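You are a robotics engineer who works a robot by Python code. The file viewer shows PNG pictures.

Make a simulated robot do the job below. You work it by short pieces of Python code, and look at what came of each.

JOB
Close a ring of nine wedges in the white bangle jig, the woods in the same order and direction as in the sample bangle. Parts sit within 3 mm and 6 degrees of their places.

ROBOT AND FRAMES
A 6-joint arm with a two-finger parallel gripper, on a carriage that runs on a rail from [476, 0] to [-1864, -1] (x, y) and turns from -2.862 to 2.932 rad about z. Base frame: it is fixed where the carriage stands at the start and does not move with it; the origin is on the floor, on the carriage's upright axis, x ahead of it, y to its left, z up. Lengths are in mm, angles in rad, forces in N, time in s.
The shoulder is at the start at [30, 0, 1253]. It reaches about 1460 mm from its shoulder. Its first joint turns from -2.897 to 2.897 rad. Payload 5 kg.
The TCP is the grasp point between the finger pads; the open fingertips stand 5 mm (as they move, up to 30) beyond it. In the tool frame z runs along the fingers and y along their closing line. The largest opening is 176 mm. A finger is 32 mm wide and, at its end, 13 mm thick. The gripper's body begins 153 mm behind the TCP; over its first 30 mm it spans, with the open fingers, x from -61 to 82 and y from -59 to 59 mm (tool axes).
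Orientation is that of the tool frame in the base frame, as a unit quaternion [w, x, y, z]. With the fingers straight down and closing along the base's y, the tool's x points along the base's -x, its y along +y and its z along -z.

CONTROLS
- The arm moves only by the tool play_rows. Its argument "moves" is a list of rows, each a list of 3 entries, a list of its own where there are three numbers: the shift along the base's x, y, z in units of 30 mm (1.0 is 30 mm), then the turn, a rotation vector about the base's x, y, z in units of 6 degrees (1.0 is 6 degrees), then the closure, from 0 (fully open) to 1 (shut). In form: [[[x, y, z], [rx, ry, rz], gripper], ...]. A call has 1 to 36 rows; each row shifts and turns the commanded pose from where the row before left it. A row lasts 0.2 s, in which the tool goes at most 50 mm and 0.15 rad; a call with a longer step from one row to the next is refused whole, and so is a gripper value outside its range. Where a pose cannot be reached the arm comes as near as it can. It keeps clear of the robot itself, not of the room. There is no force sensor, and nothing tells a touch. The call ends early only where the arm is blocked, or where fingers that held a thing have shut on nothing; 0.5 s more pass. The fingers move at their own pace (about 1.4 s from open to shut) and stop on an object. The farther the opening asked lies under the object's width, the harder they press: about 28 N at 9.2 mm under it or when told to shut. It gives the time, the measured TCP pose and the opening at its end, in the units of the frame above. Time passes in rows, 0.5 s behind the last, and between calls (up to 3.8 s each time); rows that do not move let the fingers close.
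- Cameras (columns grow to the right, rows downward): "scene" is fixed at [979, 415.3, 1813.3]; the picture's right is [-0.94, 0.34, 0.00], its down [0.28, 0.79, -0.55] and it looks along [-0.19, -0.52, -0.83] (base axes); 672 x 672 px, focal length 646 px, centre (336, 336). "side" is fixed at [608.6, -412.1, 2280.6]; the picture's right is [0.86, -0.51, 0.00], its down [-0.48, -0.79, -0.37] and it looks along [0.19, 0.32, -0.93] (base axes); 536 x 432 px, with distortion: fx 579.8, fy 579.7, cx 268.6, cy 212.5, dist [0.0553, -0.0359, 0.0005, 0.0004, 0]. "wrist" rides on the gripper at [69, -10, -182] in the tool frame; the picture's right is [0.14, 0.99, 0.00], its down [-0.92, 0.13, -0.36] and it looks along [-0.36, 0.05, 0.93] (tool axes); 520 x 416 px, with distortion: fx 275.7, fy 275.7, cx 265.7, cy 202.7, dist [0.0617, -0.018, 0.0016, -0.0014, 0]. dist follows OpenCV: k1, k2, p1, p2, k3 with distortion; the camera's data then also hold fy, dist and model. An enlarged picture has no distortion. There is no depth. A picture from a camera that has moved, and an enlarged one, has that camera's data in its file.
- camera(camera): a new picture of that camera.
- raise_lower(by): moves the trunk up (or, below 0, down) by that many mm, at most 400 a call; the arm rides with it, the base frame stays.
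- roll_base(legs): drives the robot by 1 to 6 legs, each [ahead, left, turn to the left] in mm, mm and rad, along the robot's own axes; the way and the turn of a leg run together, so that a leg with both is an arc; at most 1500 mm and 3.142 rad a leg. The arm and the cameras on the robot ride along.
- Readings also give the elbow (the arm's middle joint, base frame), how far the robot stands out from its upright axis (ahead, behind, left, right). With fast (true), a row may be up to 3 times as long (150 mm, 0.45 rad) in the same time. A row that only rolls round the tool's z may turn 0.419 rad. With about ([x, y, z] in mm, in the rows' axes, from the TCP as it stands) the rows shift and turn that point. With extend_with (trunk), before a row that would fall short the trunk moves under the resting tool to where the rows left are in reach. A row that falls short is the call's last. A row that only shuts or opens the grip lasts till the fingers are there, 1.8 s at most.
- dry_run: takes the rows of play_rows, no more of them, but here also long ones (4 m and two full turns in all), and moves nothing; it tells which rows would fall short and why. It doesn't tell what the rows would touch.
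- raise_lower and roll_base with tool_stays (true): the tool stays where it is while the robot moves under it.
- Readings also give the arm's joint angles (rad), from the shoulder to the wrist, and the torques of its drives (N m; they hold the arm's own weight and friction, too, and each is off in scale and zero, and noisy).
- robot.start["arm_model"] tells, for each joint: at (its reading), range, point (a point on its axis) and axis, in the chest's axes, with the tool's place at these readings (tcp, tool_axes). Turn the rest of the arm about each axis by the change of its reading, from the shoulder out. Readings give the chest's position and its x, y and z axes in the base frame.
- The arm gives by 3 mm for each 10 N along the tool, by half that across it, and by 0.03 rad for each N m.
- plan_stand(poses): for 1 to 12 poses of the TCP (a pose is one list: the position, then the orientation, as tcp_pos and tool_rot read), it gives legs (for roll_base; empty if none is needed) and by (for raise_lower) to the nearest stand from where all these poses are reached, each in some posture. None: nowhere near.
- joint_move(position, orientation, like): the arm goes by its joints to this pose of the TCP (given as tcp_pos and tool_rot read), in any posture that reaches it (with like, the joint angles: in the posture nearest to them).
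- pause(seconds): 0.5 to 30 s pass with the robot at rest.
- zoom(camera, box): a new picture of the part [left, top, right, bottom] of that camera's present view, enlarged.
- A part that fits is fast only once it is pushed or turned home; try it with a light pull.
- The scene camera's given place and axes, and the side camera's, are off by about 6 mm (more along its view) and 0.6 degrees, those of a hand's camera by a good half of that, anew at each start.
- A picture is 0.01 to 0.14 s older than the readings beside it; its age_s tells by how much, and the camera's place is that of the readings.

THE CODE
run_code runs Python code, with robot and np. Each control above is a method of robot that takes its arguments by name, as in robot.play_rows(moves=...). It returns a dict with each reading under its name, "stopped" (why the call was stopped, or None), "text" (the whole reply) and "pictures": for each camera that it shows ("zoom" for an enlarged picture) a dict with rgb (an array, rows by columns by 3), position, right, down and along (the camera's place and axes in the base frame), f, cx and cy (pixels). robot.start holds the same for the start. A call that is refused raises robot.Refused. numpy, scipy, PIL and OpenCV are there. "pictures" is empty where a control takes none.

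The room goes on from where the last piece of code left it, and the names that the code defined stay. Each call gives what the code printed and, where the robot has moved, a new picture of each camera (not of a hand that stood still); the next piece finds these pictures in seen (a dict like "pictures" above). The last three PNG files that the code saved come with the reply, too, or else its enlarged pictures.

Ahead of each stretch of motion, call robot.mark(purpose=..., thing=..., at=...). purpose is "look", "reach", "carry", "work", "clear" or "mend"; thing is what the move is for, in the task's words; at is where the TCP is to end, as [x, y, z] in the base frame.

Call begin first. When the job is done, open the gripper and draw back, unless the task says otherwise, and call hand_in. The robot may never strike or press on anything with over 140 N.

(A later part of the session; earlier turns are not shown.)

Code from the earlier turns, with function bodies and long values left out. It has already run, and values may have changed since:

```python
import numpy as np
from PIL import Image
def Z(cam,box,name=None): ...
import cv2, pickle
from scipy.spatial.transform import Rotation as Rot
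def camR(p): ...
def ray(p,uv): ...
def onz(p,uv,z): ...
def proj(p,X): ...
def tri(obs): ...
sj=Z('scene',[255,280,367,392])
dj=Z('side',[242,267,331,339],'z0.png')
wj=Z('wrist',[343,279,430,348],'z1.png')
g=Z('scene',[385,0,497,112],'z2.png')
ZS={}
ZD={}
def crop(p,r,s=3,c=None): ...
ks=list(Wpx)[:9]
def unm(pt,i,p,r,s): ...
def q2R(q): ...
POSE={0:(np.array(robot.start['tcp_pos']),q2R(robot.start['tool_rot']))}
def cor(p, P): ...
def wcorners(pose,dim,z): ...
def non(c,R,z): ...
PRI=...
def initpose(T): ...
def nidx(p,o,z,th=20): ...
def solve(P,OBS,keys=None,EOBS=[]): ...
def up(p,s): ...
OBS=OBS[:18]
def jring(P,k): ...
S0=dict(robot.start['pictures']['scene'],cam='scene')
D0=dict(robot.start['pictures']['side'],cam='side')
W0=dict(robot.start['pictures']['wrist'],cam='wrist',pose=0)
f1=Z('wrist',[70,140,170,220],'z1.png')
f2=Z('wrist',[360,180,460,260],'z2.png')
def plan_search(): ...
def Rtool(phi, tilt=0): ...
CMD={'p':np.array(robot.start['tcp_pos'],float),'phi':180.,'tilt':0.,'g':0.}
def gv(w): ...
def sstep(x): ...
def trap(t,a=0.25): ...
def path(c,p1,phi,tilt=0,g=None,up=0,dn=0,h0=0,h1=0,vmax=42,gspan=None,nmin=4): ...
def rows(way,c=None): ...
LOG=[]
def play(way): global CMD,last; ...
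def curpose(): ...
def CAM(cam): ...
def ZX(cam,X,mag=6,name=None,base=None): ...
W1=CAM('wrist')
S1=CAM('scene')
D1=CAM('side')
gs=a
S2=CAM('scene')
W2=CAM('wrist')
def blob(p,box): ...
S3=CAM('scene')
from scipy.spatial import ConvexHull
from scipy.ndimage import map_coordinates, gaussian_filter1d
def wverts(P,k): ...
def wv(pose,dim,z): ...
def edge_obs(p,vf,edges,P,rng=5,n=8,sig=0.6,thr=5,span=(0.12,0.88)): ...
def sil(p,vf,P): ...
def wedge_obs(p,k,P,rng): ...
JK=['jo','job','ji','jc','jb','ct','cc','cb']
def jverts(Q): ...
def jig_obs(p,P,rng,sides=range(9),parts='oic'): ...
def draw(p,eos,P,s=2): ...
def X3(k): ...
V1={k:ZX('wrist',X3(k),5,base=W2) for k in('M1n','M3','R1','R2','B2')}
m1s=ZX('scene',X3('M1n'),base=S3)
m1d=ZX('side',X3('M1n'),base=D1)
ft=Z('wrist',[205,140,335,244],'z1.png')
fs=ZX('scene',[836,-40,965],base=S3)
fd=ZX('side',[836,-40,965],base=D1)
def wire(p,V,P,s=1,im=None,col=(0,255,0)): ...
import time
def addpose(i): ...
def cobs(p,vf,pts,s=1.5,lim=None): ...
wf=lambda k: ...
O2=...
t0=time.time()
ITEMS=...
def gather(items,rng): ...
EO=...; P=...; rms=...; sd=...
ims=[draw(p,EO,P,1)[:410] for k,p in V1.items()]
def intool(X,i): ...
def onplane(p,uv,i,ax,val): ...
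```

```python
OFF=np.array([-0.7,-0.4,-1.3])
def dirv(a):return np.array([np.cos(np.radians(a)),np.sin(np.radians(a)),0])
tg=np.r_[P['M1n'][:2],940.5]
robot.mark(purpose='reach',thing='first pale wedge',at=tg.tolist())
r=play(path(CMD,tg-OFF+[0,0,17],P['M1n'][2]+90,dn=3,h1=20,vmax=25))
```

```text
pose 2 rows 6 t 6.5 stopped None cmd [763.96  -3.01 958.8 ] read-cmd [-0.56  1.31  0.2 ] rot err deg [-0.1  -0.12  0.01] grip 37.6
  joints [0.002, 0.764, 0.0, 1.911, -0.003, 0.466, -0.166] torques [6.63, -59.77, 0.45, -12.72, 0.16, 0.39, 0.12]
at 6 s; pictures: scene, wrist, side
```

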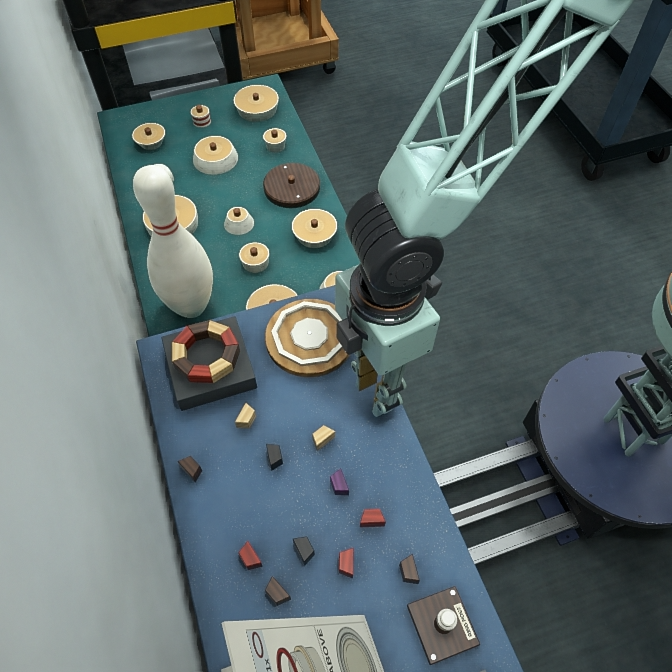

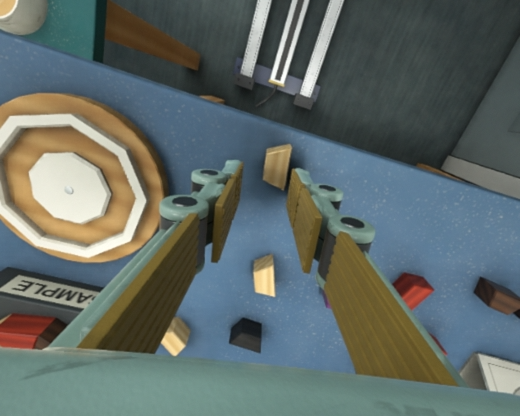

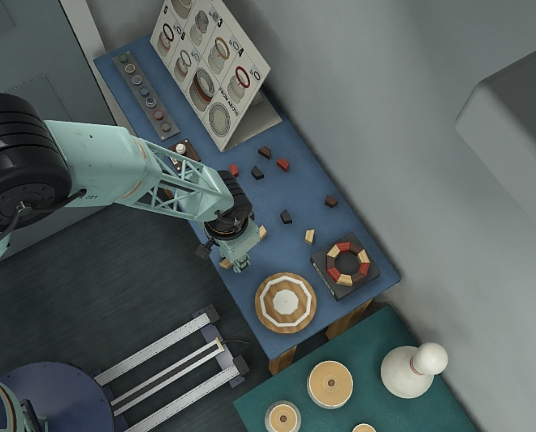

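```python
W3=CAM('wrist');D3=CAM('side');S3=CAM('scene');addpose(2)
print(blob(seen['wrist'],(255,140,293,165)),blob(W3,(255,140,293,165)))
v=ZX('wrist',[752,0,915],5,base=W3)
im=wire(v,wverts(P,'M1n'),P,2)
Image.fromarray(im).save('z0.png')
vd=ZX('side',[752,0,915],base=D3,name='z1.png')
print(intool(W3['position'],2),intool(seen['wrist']['position'],2))
```

```text
(np.float64(278.1919642857143), np.float64(155.26116071428572)) (np.float64(278.1441241685144), np.float64(155.21729490022173))
[  68.03  -10.22 -182.3 ] [  68.03  -10.22 -182.3 ]
at 6 s; pictures: z0.png, z1.png
```

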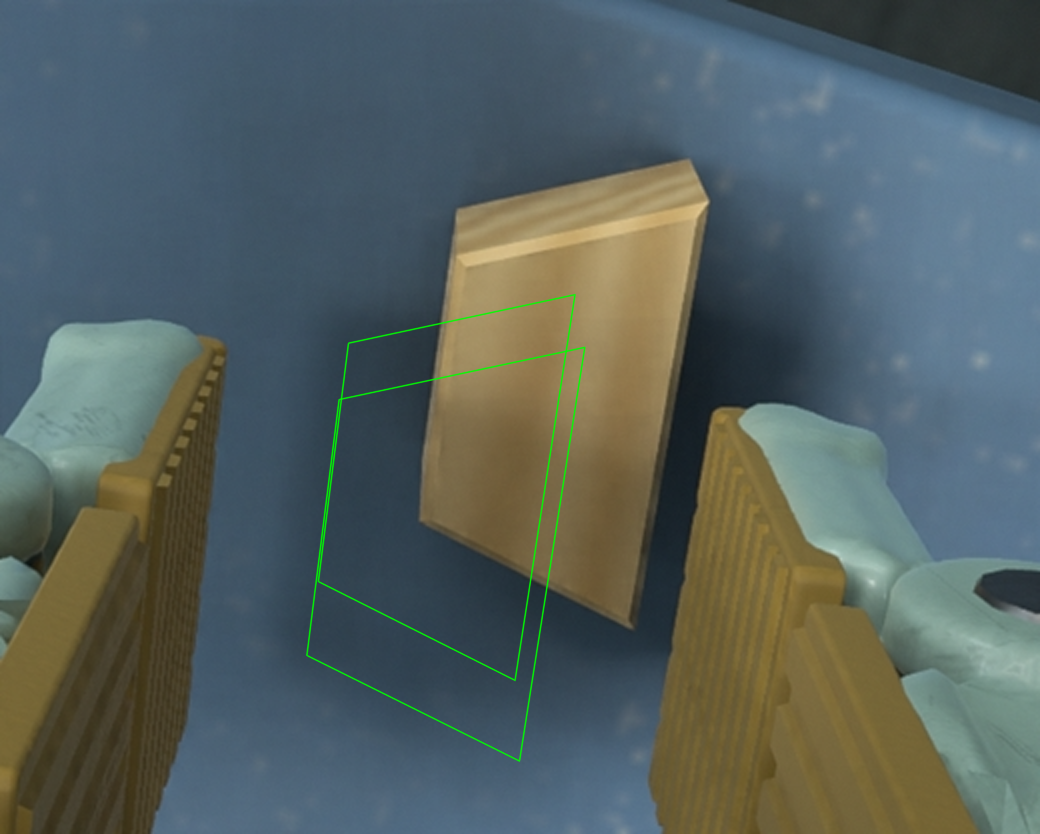

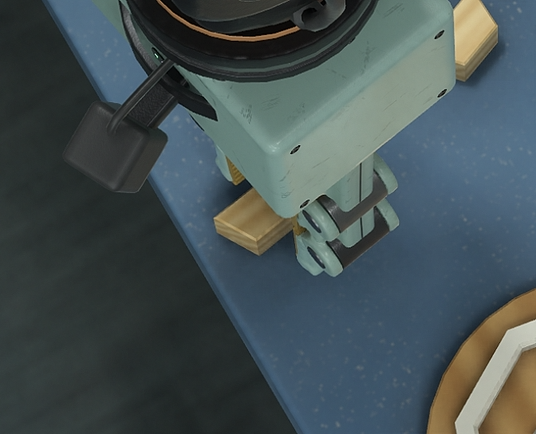

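```python
T=onz(cor(v,P),np.array([(709,203),(633,629),(419,520),(455,255)])/2,920.1)[:,:2]
P['M1f'],e=initpose(T);print(P['M1f'],e)
V2={'M1f':v,'M2':ZX('wrist',X3('M2'),5,base=W3),'B3':ZX('wrist',X3('B3'),5,base=W3),'jig':ZX('wrist',X3('jig'),2.3,base=W3)}
new=[(V2['M1f'],'M1f',None),(V2['M2'],'M2',None),(V2['jig'],'jig',range(9))]
for rng in(8,4):
    P,sd,rms=solve(P,[],['n2','M1f'],gather(new,rng));print(rms,P['n2'],P['M1f'])
ITEMS+=new
EO=gather(ITEMS,2.5);P,sd,rms=solve(P,OBS[18:],EOBS=EO);print(rms)
for k in('wrist','zt','dim','jig','zf','M1f','n0','n1','n2'):print(k,P[k],sd[k])
print('wedge in tool',intool(np.r_[P['M1f'][:2],P['zt']],2))
ims=[draw(p,EO,P,1)[:410] for k,p in V2.items()]
Image.fromarray(np.vstack([np.hstack(ims[:2]),np.hstack(ims[2:])])).save('z0.png')
```

```text
[749.25   2.09  99.34] [np.float64(35.756884127950954), np.float64(20.145415824031396), np.float64(22.039262565877582), np.float64(20.409485489938238)]
0.8531114962794133 [ 1.74  0.06 -0.15  1.58  0.73  0.06] [751.38   2.01  99.36]
0.8282861255461087 [ 1.71  0.02 -0.14  1.7   0.6   0.09] [751.38   2.01  99.36]
0.5479136601555783
wrist [-0.72  0.24  3.14  1.19  2.84 -0.56] [1.84 1.87 2.82 0.78 0.84 1.39]
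zt [899.97] [2.88]
dim [19.01 36.02 22.11 20.19] [0.03 0.05 0.05 0.05]
jig [ 820.48 -155.98   20.14] [1.94 1.91 0.08]
zf [913.32] [2.87]
M1f [750.78   0.9   99.37] [1.89 1.87 0.18]
n0 [-0.11 -0.08  0.04 -0.83  0.86 -0.48] [0.48 0.48 0.4  0.82 0.83 0.83]
n1 [-0.56  0.21  0.05 -0.79 -0.84  0.11] [0.37 0.37 0.32 0.79 0.76 0.74]
n2 [ 0.71 -0.07 -0.13  1.73  0.24  0.31] [0.37 0.37 0.33 0.88 0.81 0.76]
wedge in tool [12.13  4.78 59.  ]
at 6 s; pictures: z0.png
```

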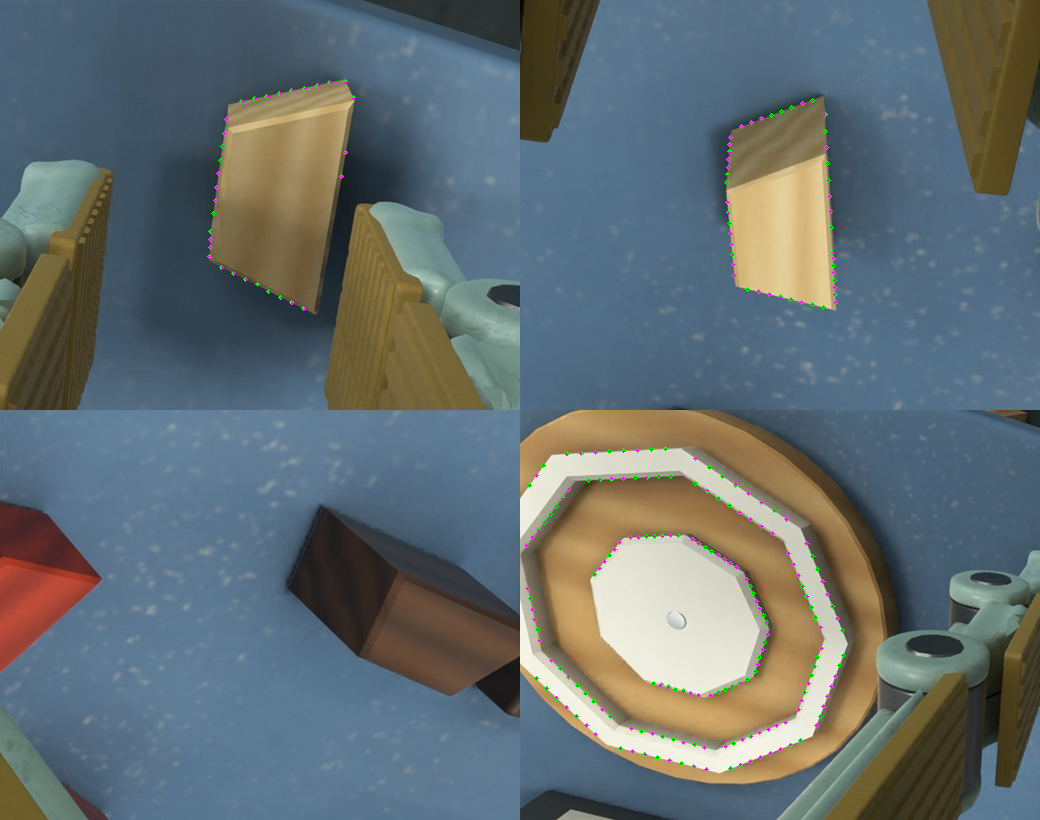

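```python
def orth(R):U,_,Vt=np.linalg.svd(R);return U@Vt
HE_R=orth(camR(W1)@POSE[1][1]+camR(W0)@POSE[0][1]+camR(W3)@POSE[2][1]);HE_t=np.array([68.5,-10,-182.4])
def tool(i,P):
    t,R=POSE[i];e=P.get('n%d'%i,np.zeros(6));return t+e[:3],Rot.from_rotvec(e[3:]*1e-3).as_matrix()@R
def cor(p,P):
    d=P[p['cam']]
    if p['cam']=='wrist':
        t,Rt=tool(p['pose'],P);pos=t+Rt@HE_t;R=HE_R@Rt.T
    else:
        if 'Ro' not in p:p['Ro']=orth(camR(p))
        R=p['Ro'];pos=p['position']
    pos=pos+R.T@d[:3];R=Rot.from_rotvec(d[3:]*1e-3).as_matrix()@R
    q={k:p[k] for k in ('f','cx','cy','fy','dist') if k in p};q.update(position=pos,right=R[0],down=R[1],along=R[2]);return q
def addpose(i):
    P['n%d'%i]=np.zeros(6);PRI['n%d'%i]=(np.zeros(6),np.array([.6,.6,.6,1.8,1.8,1.8]))
for i in range(3):addpose(i)
def intool(X,i):t,R=tool(i,P);return (np.array(X)-t)@R
def fromtool(x,i,Q):t,R=tool(i,Q);return np.array(x)@R.T+t
def onplane(p,uv,i,ax,val):
    c=cor(p,P);o=intool(c['position'],i);d=ray(c,uv)@tool(i,P)[1];return o+d*((val-o[ax])/d[:,ax])[:,None]
P['tip']=np.array([29.,4.7,18.8,88.,15.8]);PRI['tip']=(P['tip'].copy(),np.array([1,.5,.4,.7,.3]))
def tipf(i,sg,op):return lambda Q:fromtool([[a*Q['tip'][4],b*Q['tip'][3 if op else 2],Q['tip'][1 if op else 0]] for a,b in sg],i,Q)
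TO=[(ft,tipf(1,[(1,-1),(1,1),(-1,1)],0),np.array([(154,88),(349,116),(323,266.)]),1.2),
(v,tipf(2,[(1,-1),(1,1),(-1,1)],0),np.array([(224,342),(715,410),(648,785.)])/2,1.2),
(fs,tipf(1,[(-1,-1)],0),np.array([(224/3+176,423/3+176)]),1.),
(fd,tipf(1,[(1,1)],0),np.array([((1218-960)/4+148,450/4+fd['rgb'].shape[0]//2-120)]),1.),
(f1,tipf(0,[(1,-1),(-1,-1)],1),np.array([(341,84),(350,318.)]),2),(f2,tipf(0,[(1,1),(-1,1)],1),np.array([(180,55),(113,265.)]),2),
(g,tipf(0,[(-1,-1),(1,-1)],1),np.array([(78,210),(181,190.)]),1.)]
BASEOBS=OBS[18:]+TO
P,sd,rms=solve(P,BASEOBS,EOBS=EO);print(rms)
for k in('wrist','tip','zt','dim','jig','zf','M1f','n0','n1','n2'):print(k,P[k],sd[k])
def errs():
    for i,c,_ in LOG:
        if 'n%d'%i in P:
            t,R=tool(i,P);print(i,'phi %.0f'%c['phi'],c['p'],'true-cmd',t-c['p'],np.degrees(Rot.from_matrix(R@Rtool(c['phi'],c['tilt']).T).as_rotvec()))
errs();print(tool(0,P)[0]-robot.start['tcp_pos'])
print('wedge in tool',intool(np.r_[P['M1f'][:2],P['zt']],2))
```

```text
0.5476776064356426
wrist [ 1.25  1.69  3.29  1.42  2.87 -1.31] [0.25 0.29 0.57 1.06 1.07 1.03]
tip [29.24  4.66 19.08 88.35 15.89] [0.56 0.45 0.1  0.24 0.07]
zt [900.07] [0.67]
dim [19.01 36.02 22.11 20.19] [0.03 0.05 0.05 0.05]
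jig [ 820.73 -153.89   20.11] [0.39 0.38 0.07]
zf [913.43] [0.66]
M1f [751.09   3.01  99.35] [0.41 0.42 0.17]
n0 [-0.36  0.08 -0.19 -0.22  0.15 -0.36] [0.52 0.54 0.42 1.07 1.1  0.97]
n1 [-0.41  0.39  0.61  0.06  0.75  0.71] [0.41 0.4  0.37 1.03 1.08 0.97]
n2 [ 0.82 -0.45 -0.48 -0.19 -0.92  0.52] [0.39 0.41 0.38 1.09 1.19 1.02]
1 phi 184 [836.33 -40.17 985.  ] true-cmd [-1.23  0.16 -0.79] [-0.11  0.04 -0.11]
2 phi 190 [763.96  -3.01 958.8 ] true-cmd [ 0.26  0.86 -0.28] [-0.12 -0.18  0.04]
[-0.36  0.08 -0.19]
wedge in tool [12.25  7.42 58.4 ]
at 6 s; pictures: none, as the robot has not moved
```

```python
def curoff():return tool(curpose(),P)[0]-CMD['p']
def hold(w,g):return [dict(w,g=g)]
GRIP=gv(12.6)
tg=np.r_[P['M1f'][:2],940.5]
robot.mark(purpose='reach',thing='first pale wedge',at=tg.tolist())
way=path(CMD,tg-curoff(),P['M1f'][2]+90,dn=6,h1=8,vmax=12)
r=play(way+hold(way[-1],GRIP))
addpose(3);W4=CAM('wrist')
def ZH(name=None):
    p=Z('wrist',[222,143,309,213],name);p.update(cam='wrist',pose=curpose());return p
h3=ZH();j3=ZX('wrist',X3('jig'),2.3,base=W4);m3=ZX('wrist',X3('R1'),5,base=W4)
Image.fromarray(wire(h3,wverts(P,'M1f'),P,2)).save('z0.png')
```

```text
pose 3 rows 5 t 8.2 stopped None cmd [750.83   2.15 940.78] read-cmd [0.27 0.25 0.62] rot err deg [-0.11 -0.01  0.17] grip 19.0
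  joints [-0.003, 0.777, 0.0, 1.943, -0.003, 0.422, -0.159] torques [7.07, -60.34, 0.77, -11.52, 0.1, 0.22, 0.13]
at 8 s; pictures: scene, wrist, side, z0.png
```

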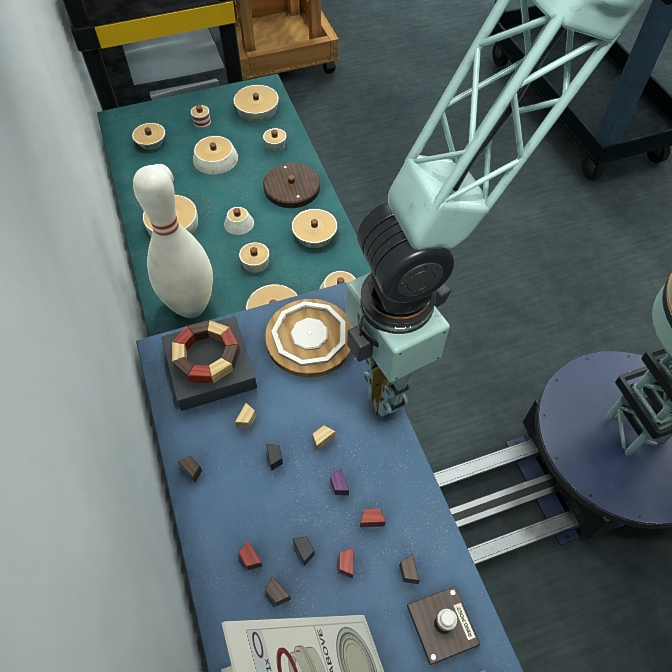

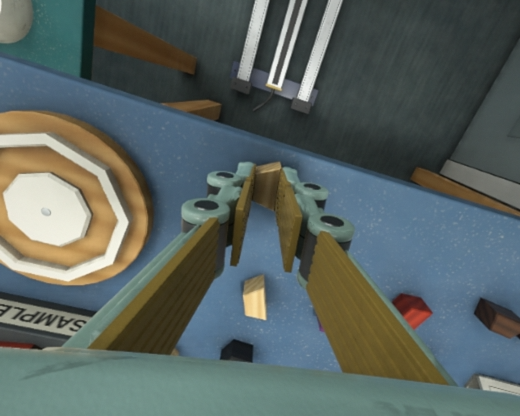

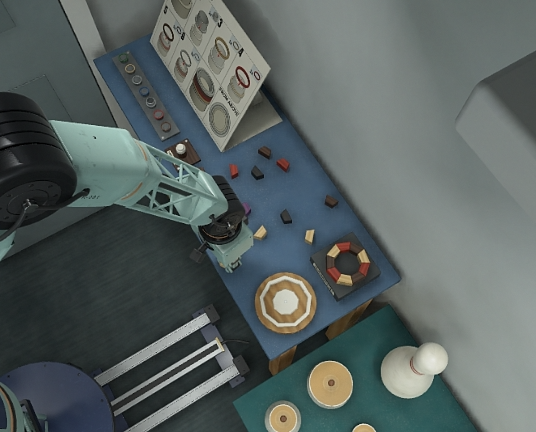

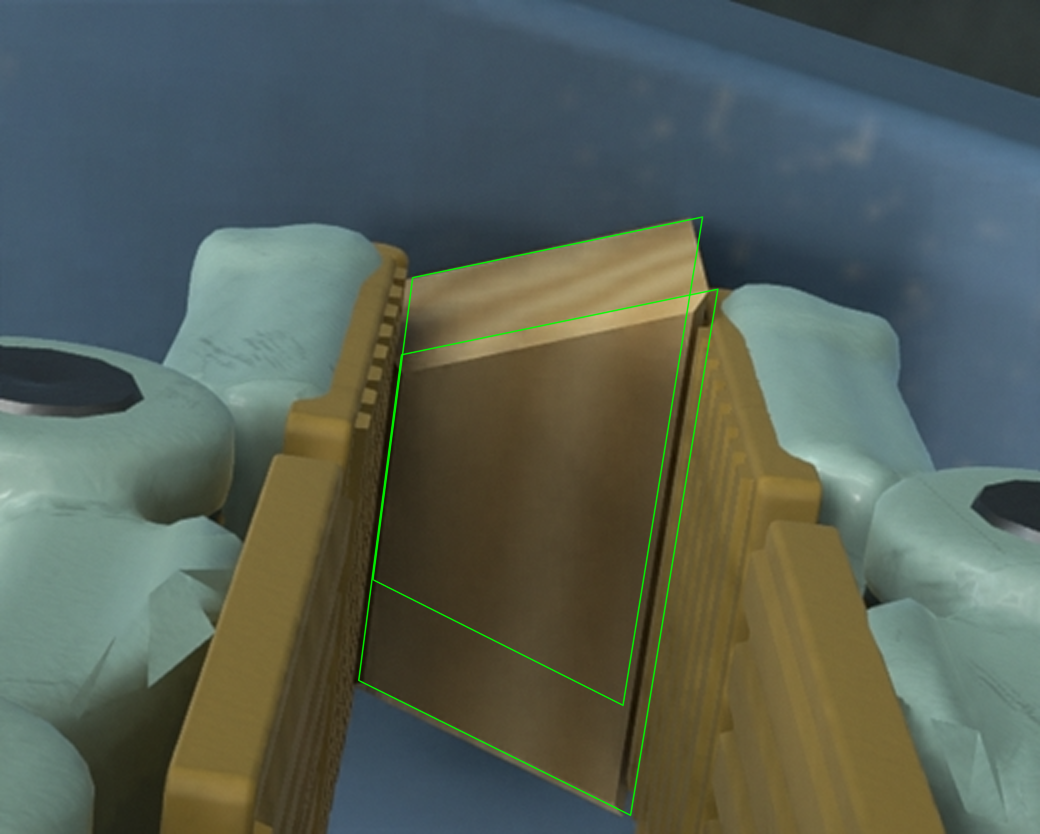

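```python
def fitpose(items,extra=[],rngs=(8,4,2.5),eo=None):
    global P
    i=curpose()
    for rng in rngs:
        E=gather(items,rng)+(eo(rng) if eo else [])
        P,sd,rms=solve(P,[],['n%d'%i]+extra,E)
    print('fit rms %.2f'%rms,'n',P['n%d'%i],'sd',sd['n%d'%i],{k:(P[k],sd[k]) for k in extra},'pts',[len(e[2]) for e in E]);return E
HELD={'sg':1,'tilt':0}
def heldlocal(Q):
    # wedge vertices in the tool frame; held = x, y, z of the bottom centre, pitch
    h=Q['held'];V=wv(np.array([0,0,180-90.*HELD['sg']]),Q['dim'],0)
    return V@Rtool(180,HELD['tilt']+h[3])+h[:3]
def heldf(i):return lambda Q:fromtool(heldlocal(Q),i,Q)
def held_obs(p,rng):
    vf=heldf(p['pose']);L=heldlocal(P);near=(0,1) if L[0,0]>L[3,0] else (3,2);far=(3,2) if near==(0,1) else (0,1)
    a=[edge_obs(p,vf,[(near[0]+4,near[1]+4),far,(near[0],near[0]+4)],P,rng,n=12,thr=3)]
    return [e for e in a if e]
P['held']=np.array([0,0,40.5,0.]);PRI['held']=(P['held'].copy(),np.array([2,.3,.6,.5]))
new=[(j3,'jig',range(9)),(m3,'R1',None)]
E=fitpose(new);ITEMS+=new
b=intool(np.r_[P['M1f'][:2],P['zt']],3);print(b);P['held']=np.r_[b[0],0,b[2],0];PRI['held']=(P['held'].copy(),np.array([2,.3,.3,.5]))
E=fitpose(new,['held'],rngs=(5,3),eo=lambda rng:held_obs(h3,rng));errs()
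print('tip',onplane(h3,np.array([(405,250)])/2,3,0,15.9))
RS=40.7
def slot(s,r=RS):a=P['jig'][2]-20+40*s;return np.r_[P['jig'][:2],P['zf']]+r*dirv(a),a
def place_pose(s,dz=0,dv=0):
    c,a=slot(s);phi=(a+90*HELD['sg'])%360
    return c+dv*dirv(a+90)+[0,0,dz]-Rtool(phi,HELD['tilt'])@P['held'][:3],phi
OFF=np.array([-0.4,0.3,-0.4])
tg,phi=place_pose(0,11.5)
robot.mark(purpose='carry',thing='first pale wedge',at=place_pose(0)[0].tolist())
way=path(CMD,tg-OFF,phi,up=12,dn=5,h0=60,h1=45,vmax=30)
for w in way:print(w['p'],round(w['phi']))
r=play(way)
```

```text
fit rms 0.66 n [-0.35  0.27  0.06  0.65  0.25 -1.5 ] sd [0.03 0.09 0.1  0.47 0.99 0.32] {} pts [142, 27]
[-0.4   0.34 41.39]
fit rms 0.77 n [-0.35  0.27  0.06  0.65  0.25 -1.5 ] sd [0.03 0.09 0.1  0.47 0.99 0.32] {'held': (array([-0.3 ,  0.05, 41.25, -0.22]), array([0.06, 0.05, 0.25, 0.32]))} pts [142, 27, 28]
1 phi 184 [836.33 -40.17 985.  ] true-cmd [-1.23  0.16 -0.79] [-0.11  0.04 -0.11]
2 phi 190 [763.96  -3.01 958.8 ] true-cmd [ 0.26  0.86 -0.28] [-0.12 -0.18  0.04]
3 phi 189 [750.83   2.15 940.78] true-cmd [-0.08  0.51  0.68] [-0.08  0.    0.09]
tip [[15.9  -9.48 28.56]]
[750.83   2.15 942.24] 189
[750.83   2.15 946.64] 189
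[750.84   2.13 953.96] 189
[752.21   0.22 963.89] 187
[756.65  -6.02 974.53] 181
[764.2  -16.64 983.94] 172
[774.22 -30.72 991.46] 164
[785.1  -46.02 996.65] 156
[796.23 -61.67 999.94] 148
[ 807.48  -77.48 1001.67] 140
[ 818.78  -93.36 1001.94] 132
[ 830.05 -109.2  1000.67] 123
[ 840.84 -124.37  997.63] 115
[ 849.78 -136.93  992.99] 107
[ 856.51 -146.4   986.81] 99
[ 860.56 -152.08  979.4 ] 93
[ 861.77 -153.79  972.45] 90
[ 861.79 -153.81  968.05] 90
[ 861.79 -153.81  966.58] 90
pose 4 rows 19 t 12.4 stopped None cmd [ 861.79 -153.81  966.58] read-cmd [-0.39  1.11 -2.18] rot err deg [-0.24 -0.08  0.29] grip 19.0
  joints [0.182, 0.86, 0.0, 1.625, -0.002, 0.656, 1.384] torques [7.16, -67.75, 0.49, -15.58, 0.11, 0.37, 0.16]
at 12 s; pictures: scene, wrist, side
```

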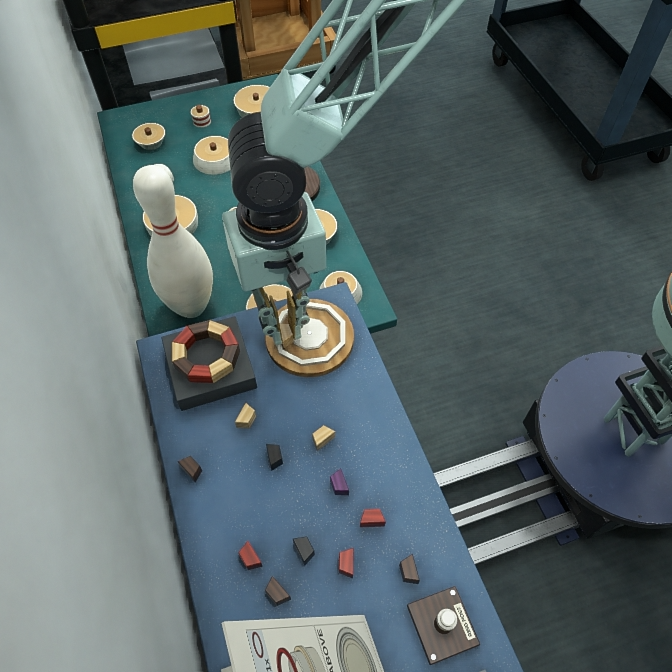

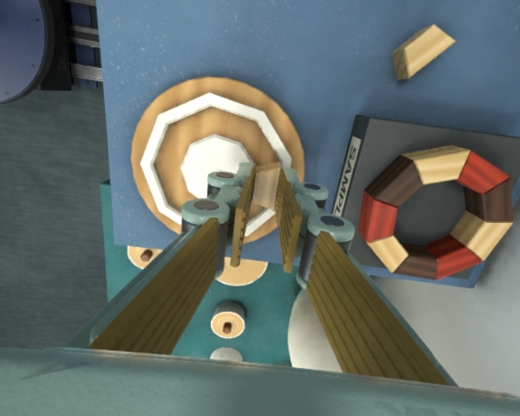

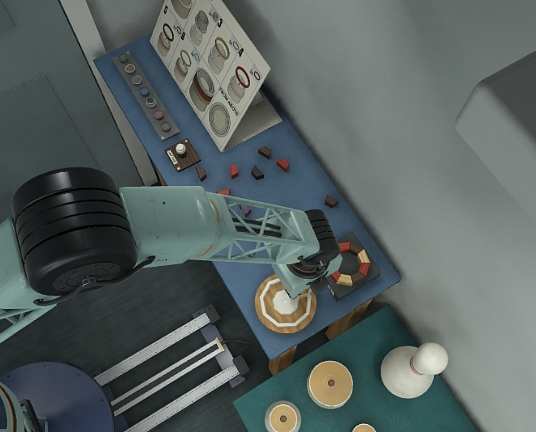

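```python
MASK19=[np.array([(236,159),(283,159),(300,166),(303,180),(330,184),(330,212),(356,220),(356,245),(460,380),(520,380),(520,416),(0,416),(0,340),(60,343),(180,228),(178,200),(204,194),(204,169),(234,168)],np.float32)]
MASK38=[np.array([(223,157),(246,157),(243,210),(220,266),(205,275),(162,355),(0,355),(0,340),(50,343),(157,228),(156,195),(188,190),(189,167),(221,165)],np.float32),
np.array([(290,165),(312,167),(315,180),(346,184),(346,212),(378,220),(378,250),(478,385),(350,385),(320,290),(298,275),(283,205)],np.float32),
np.array([(0,340),(520,382),(520,416),(0,416)],np.float32)]
PLACED=[]
def filt(e,masks,occ=()):
    if e is None:return None
    p,fn,U,N,s=e;X=fn(P);keep=np.ones(len(U),bool)
    if p['cam']=='wrist':
        u=proj(cor(dict(W0,pose=p['pose']),P),X)
        for m in masks:keep&=np.array([cv2.pointPolygonTest(m,tuple(map(float,x)),False)<0 for x in u])
    for k in occ:
        h=cv2.convexHull(proj(cor(p,P),wverts(P,k)).astype(np.float32))
        keep&=np.array([cv2.pointPolygonTest(h,tuple(map(float,x)),True)<-5 for x in U])
    if not keep.any():return None
    return (p,lambda Q:fn(Q)[keep],U[keep],N[keep],s)
def gather(items,rng):
    E=[]
    for p,k,sd_ in items:
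        e=jig_obs(p,P,rng,sd_) if k=='jig' else wedge_obs(p,k,P,rng)
        if 'mask' in p:e=filt(e,p['mask'],[o for o in p.get('occ',[]) if o!=k])
        if e:E.append(e)
    return E
def wz(X,mag,base):
    p=ZX('wrist',X,mag,base=base);p['mask']=MASK19 if last['grip_width']<24 else MASK38;p['occ']=list(PLACED);return p
def report(s):
    c,a=slot(s,40.37);i=curpose();b=fromtool(P['held'][:3],i,P);V=heldf(i)(P);m=(V[4]+V[7]-V[5]-V[6])
    d=b-c;print('held vs channel centre: radial %.2f tang %.2f height %.2f yaw %.2f'%(d@dirv(a),d@dirv(a+90),d[2],(np.degrees(np.arctan2(m[1],m[0]))-a+180)%360-180),'bottom z',V[4:8,2]-c[2])
addpose(4);Wc=CAM('wrist')
j4=wz(X3('jig'),2.6,Wc);m4=wz(X3('M3'),5,Wc);h4=ZH()
new=[(j4,'jig',range(9)),(m4,'M3',None)]
E=fitpose(new,['held'],eo=lambda rng:held_obs(h4,rng));ITEMS+=new;report(0)
EO=gather(ITEMS,2.5);P,sd,rms=solve(P,BASEOBS,[k for k in P if k!='held'],EOBS=EO);print(rms)
for k in('wrist','tip','zt','jig','zf'):print(k,P[k],sd[k])
E=fitpose(new,['held'],eo=lambda rng:held_obs(h4,rng));report(0);errs()
Image.fromarray(np.hstack([draw(j4,E,P)[:820],draw(h4,E,P)[:820]])).save('z0.png')
s4=ZX('scene',[850,-154,930],base=S0);Image.fromarray(wire(s4,heldf(4)(P),P,2)).save('z1.png')
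gs4=Z('scene',[200,140,360,300],'z2.png');gs4['cam']='scene';gd4=Z('side',[250,205,370,302]);gd4['cam']='side'
```

```text
fit rms 0.44 n [-0.63 -0.02  1.25  1.93 -1.2  -1.62] sd [0.07 0.06 0.07 1.12 1.   0.17] {'held': (array([-0.35,  0.05, 41.32, -0.06]), array([0.06, 0.05, 0.25, 0.32]))} pts [118, 46, 26]
held vs channel centre: radial -0.17 tang 0.66 height 10.90 yaw 0.20 bottom z [10.87 10.84 10.91 10.99]
0.5453103957988183
wrist [ 1.17  1.76  3.18  1.16  2.54 -1.82] [0.21 0.27 0.56 0.89 0.89 0.96]
tip [29.22  4.67 19.08 88.4  15.9 ] [0.56 0.45 0.1  0.23 0.07]
zt [899.75] [0.62]
jig [ 820.97 -153.96   20.12] [0.29 0.29 0.06]
zf [913.16] [0.62]
fit rms 0.38 n [-0.37 -0.09  0.96  1.67 -0.97 -1.12] sd [0.07 0.06 0.07 1.12 0.99 0.17] {'held': (array([-0.34,  0.05, 41.34, -0.1 ]), array([0.06, 0.05, 0.25, 0.32]))} pts [118, 46, 26]
held vs channel centre: radial -0.16 tang 0.65 height 10.87 yaw 0.22 bottom z [10.81 10.8  10.89 10.97]
1 phi 184 [836.33 -40.17 985.  ] true-cmd [-1.03  0.15 -1.08] [-0.13  0.01 -0.08]
2 phi 190 [763.96  -3.01 958.8 ] true-cmd [ 0.43  0.84 -0.55] [-0.13 -0.21  0.08]
3 phi 189 [750.83   2.15 940.78] true-cmd [0.11 0.52 0.4 ] [-0.1  -0.01  0.12]
4 phi 90 [ 861.79 -153.81  966.58] true-cmd [-0.75  1.02 -1.22] [-0.15 -0.14  0.23]
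at 12 s; pictures: z1.png, z2.png
```

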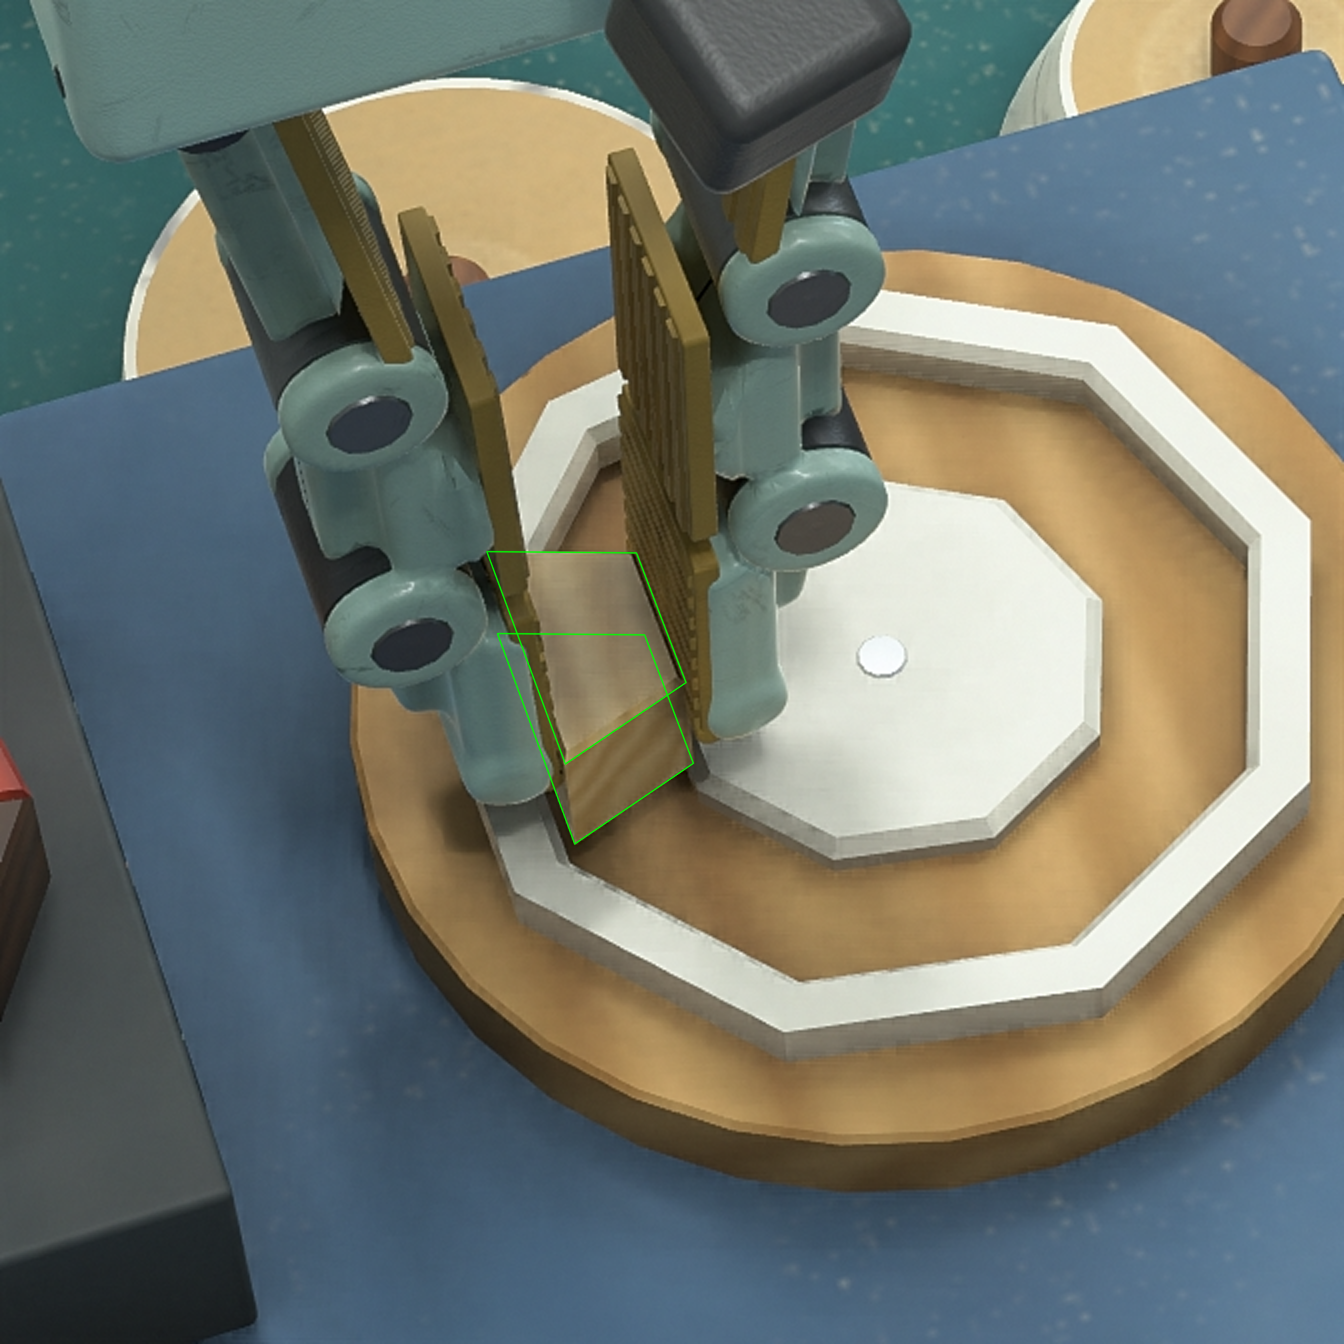

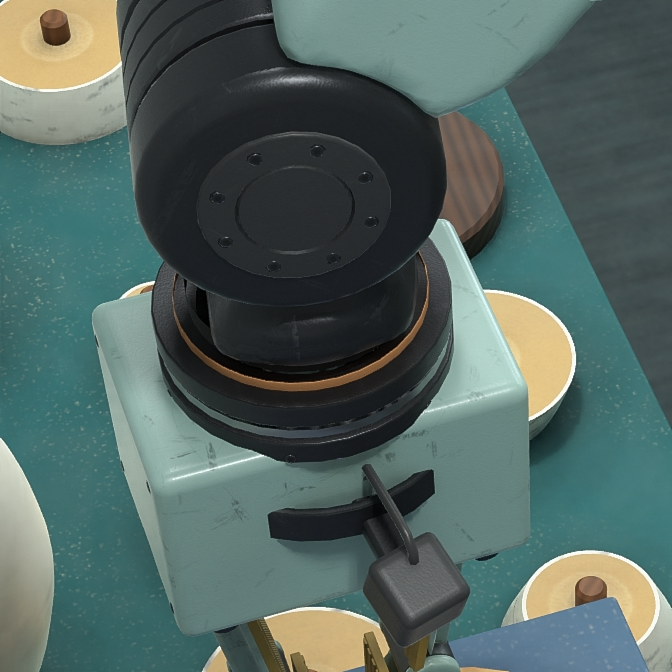

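```python
def yawerr():
    t,R=tool(curpose(),P);return np.degrees(Rot.from_matrix(R@Rtool(CMD['phi'],CMD['tilt']).T).as_rotvec())[2]
def lower(s,dz=0.1,dv=0,r=RS,thing=''):
    c,a=slot(s,r);b=fromtool(P['held'][:3],curpose(),P);d=c+dv*dirv(a+90)+[0,0,dz]-b
    phi=(a+90*HELD['sg'])%360-yawerr()
    robot.mark(purpose='carry',thing=thing,at=(CMD['p']+d).tolist())
    way=[dict(CMD,p=CMD['p']+d*[u,u,w],phi=CMD['phi']+(phi-CMD['phi'])*u) for u,w in((.6,.1),(1,.33),(1,.63),(1,.88),(1,1))]
    return play(way)
def look_held(s,show=True,other=None):
    global E,jv,hv
    addpose(curpose());Wc=CAM('wrist');jv=wz(X3('jig'),2.6,Wc);hv=ZH()
    new=[(jv,'jig',range(9))]
    E=fitpose(new,['held'],eo=lambda rng:held_obs(hv,rng));report(s)
    print('true-cmd',curoff())
    if show:
        sv=ZX('scene',np.r_[P['jig'][:2],925]+20*dirv(slot(s)[1]),base=S0)
        a=cv2.resize(wire(sv,heldf(curpose())(P),P,2),(820,820),interpolation=cv2.INTER_AREA)
        Image.fromarray(np.hstack([np.vstack([draw(jv,E,P,1)[:410],draw(hv,E,P,1)[:410]]),a])).save('z0.png')
    return new
r=lower(0,thing='first pale wedge');new=look_held(0)
```

```text
pose 5 rows 5 t 13.4 stopped None cmd [ 862.27 -154.45  955.82] read-cmd [-1.07  0.95  0.38] rot err deg [-0.24 -0.08  0.11] grip 19.0
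  joints [0.183, 0.871, 0.0, 1.625, -0.002, 0.646, 1.393] torques [7.25, -68.02, 0.77, -15.23, 0.2, 0.41, 0.16]
fit rms 0.34 n [-0.18  0.04  0.47  0.35  0.48 -0.78] sd [0.07 0.08 0.19 1.58 1.65 1.31] {'held': (array([-0.37,  0.06, 41.37, -0.12]), array([0.06, 0.05, 0.25, 0.32]))} pts [115, 25]
held vs channel centre: radial -0.22 tang -0.11 height 2.15 yaw -0.16 bottom z [2.05 2.07 2.2  2.26]
true-cmd [-1.25  1.    0.86]
at 13 s; pictures: scene, wrist, side, z0.png
```

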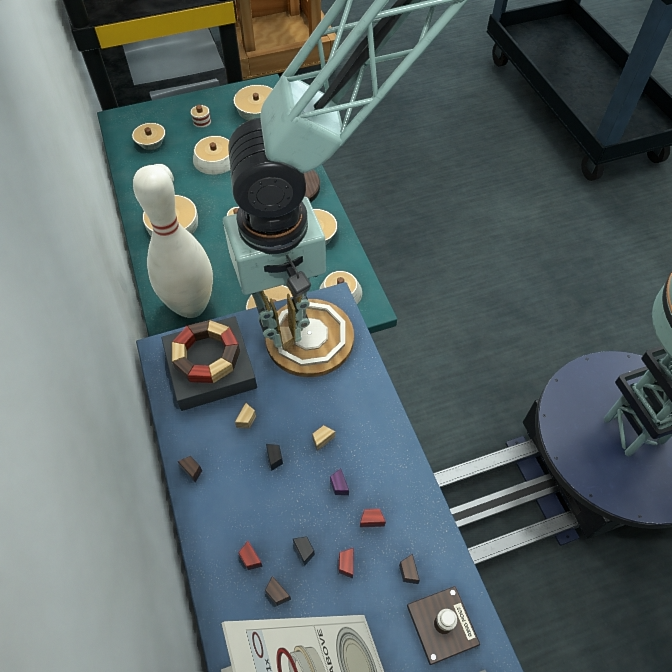

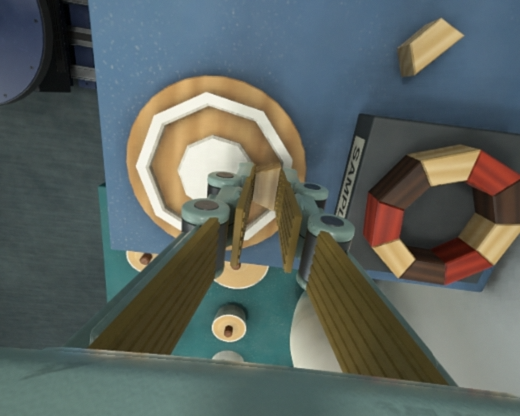

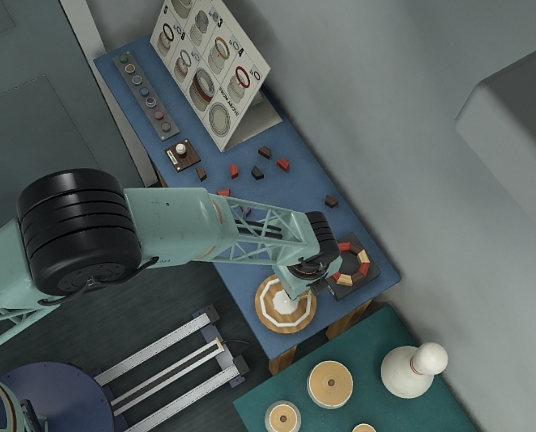

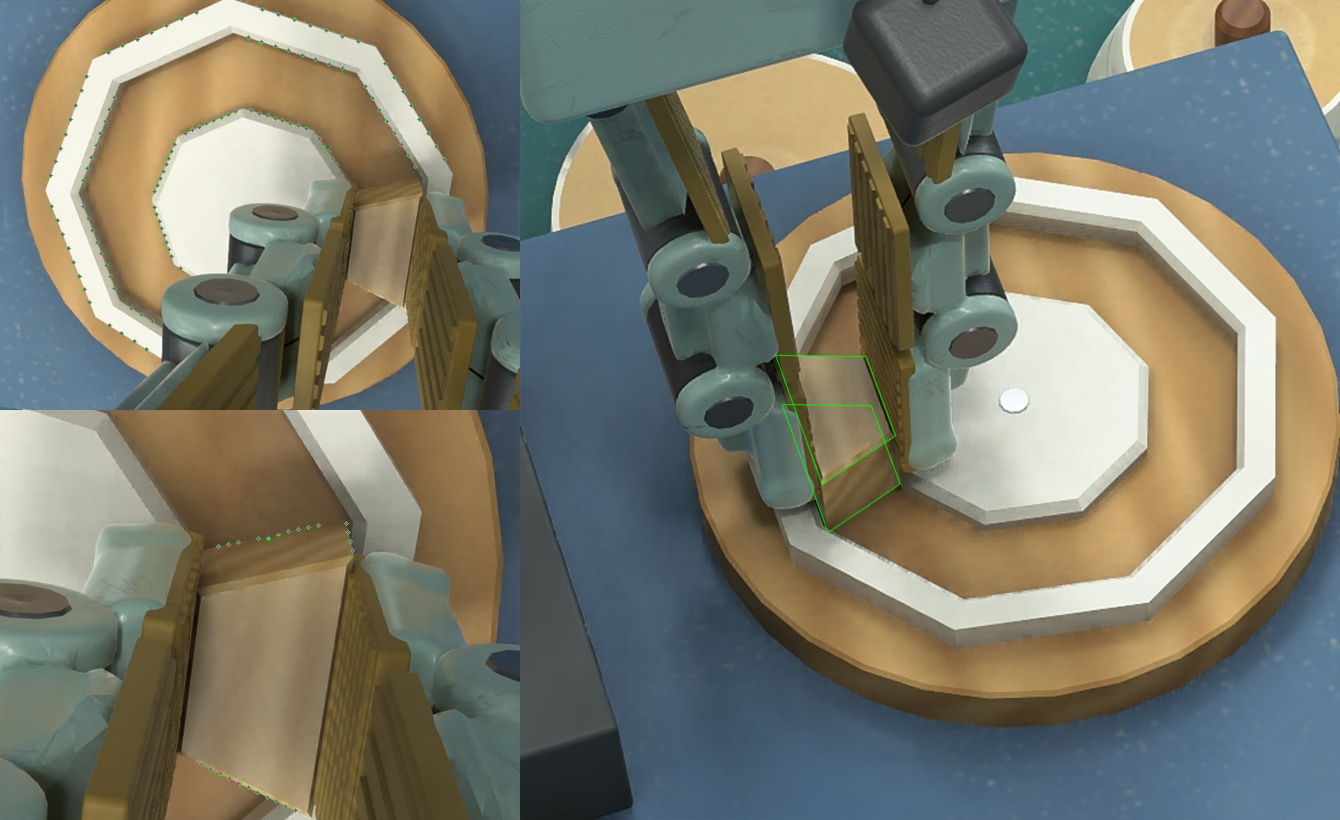

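```python
OPEN=gv(38)
print('moved since?',CAM('wrist')['position']-jv['position'])
def pick_pose(k,sg,dv,tilt=0,zb=40.5):
    # dv: shift of the fingers along the wedge (counter-clockwise positive)
    phi=(P[k][2]+90*sg)%360
    return np.r_[P[k][:2],P['zt']]+dv*dirv(P[k][2]+90)+[0,0,zb],phi
def release(s,thing,dz=-0.2,dv=0,r=RS,fix=True):
    c,a=slot(s,r);b=fromtool(P['held'][:3],curpose(),P);d=c+dv*dirv(a+90)+[0,0,dz]-b
    if not fix:d[:2]=0
    d[2]=min(d[2],0)
    way=[dict(CMD,p=CMD['p']+d),dict(CMD,p=CMD['p']+d)] if np.abs(d).max()>0.6 else []
    P['s%d'%s]=np.r_[c[:2],a];PLACED.append('s%d'%s)
    return way+hold(way[-1] if way else CMD,OPEN)
def go_next(way,k,sg,dv,thing_old,thing,zb=40.5,h0=70,h1=55):
    robot.mark(purpose='clear' if len(way)==1 else 'carry',thing=thing_old,at=way[-1]['p'].tolist());play(way)
    tg,phi=pick_pose(k,sg,dv,zb=zb);robot.mark(purpose='reach',thing=thing,at=tg.tolist())
    return play(path(CMD,tg-OFF+[0,0,18],phi,up=16,dn=3,h0=h0,h1=h1))
OFF=np.array([-0.5,0.7,-0.5])
r=go_next(release(0,'first pale wedge'),'R1',1,-6.3,'first pale wedge','first red wedge')
def fit_placed(keys,show=None):
    global P
    a=ZX('scene',np.r_[P['jig'][:2],925],base=S0);b=ZX('side',np.r_[P['jig'][:2],925],base=D0)
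    return a,b
def look_pick(k,others=()):
    global E,P
    addpose(curpose());Wc=CAM('wrist');vs=[wz(X3(o),5,Wc) for o in (k,)+tuple(others)]
    before=wire(vs[0],wverts(P,k),P)
    E=fitpose([(p,o,None) for p,o in zip(vs,(k,)+tuple(others))],rngs=(12,6,2.5))
    print('wedge in tool',intool(np.r_[P[k][:2],P['zt']],curpose()),'true-cmd',curoff())
    a,b=fit_placed([]);ia=a['rgb'].copy();ib=b['rgb'].copy()
    for s in PLACED[-1:]:ia=wire(a,wverts(P,s),P,1,ia);ib=wire(b,wverts(P,s),P,1,ib)
    top=np.hstack([before[:410,:520],draw(vs[0],E,P,1)[:410,:520]]);bot=np.hstack([ia[100:530,76:596],ib[:430,8:528]])
    Image.fromarray(np.vstack([top,bot])).save('z0.png');return a,b
ja,jb=look_pick('R1',('B3','M2'))
```

```text
moved since? [0. 0. 0.]
pose 6 rows 3 t 14.5 stopped None cmd [ 862.83 -154.34  953.47] read-cmd [ 1.17  1.04 -0.87] rot err deg [-0.08  0.08  0.11] grip 38.3
  joints [0.182, 0.876, 0.0, 1.62, -0.002, 0.648, 1.393] torques [7.38, -68.6, 0.86, -15.05, 0.18, 0.31, 0.18]
pose 7 rows 14 t 17.8 stopped None cmd [839.4  164.75 958.75] read-cmd [-0.8   0.45 -2.05] rot err deg [-0.23  0.03  0.07] grip 38.3
  joints [-0.202, 0.85, 0.0, 1.676, -0.005, 0.616, 0.501] torques [7.62, -67.69, 0.36, -14.15, 0.13, 0.14, 0.16]
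fit rms 0.65 n [ 0.93  0.71  0.4  -0.09  0.18  0.05] sd [0.06 0.03 0.05 0.5  1.23 0.15] {} pts [37, 42, 48]
wedge in tool [ 6.79 -0.39 57.35] true-cmd [ 0.13  1.17 -1.65]
at 18 s; pictures: scene, wrist, side, z0.png
```

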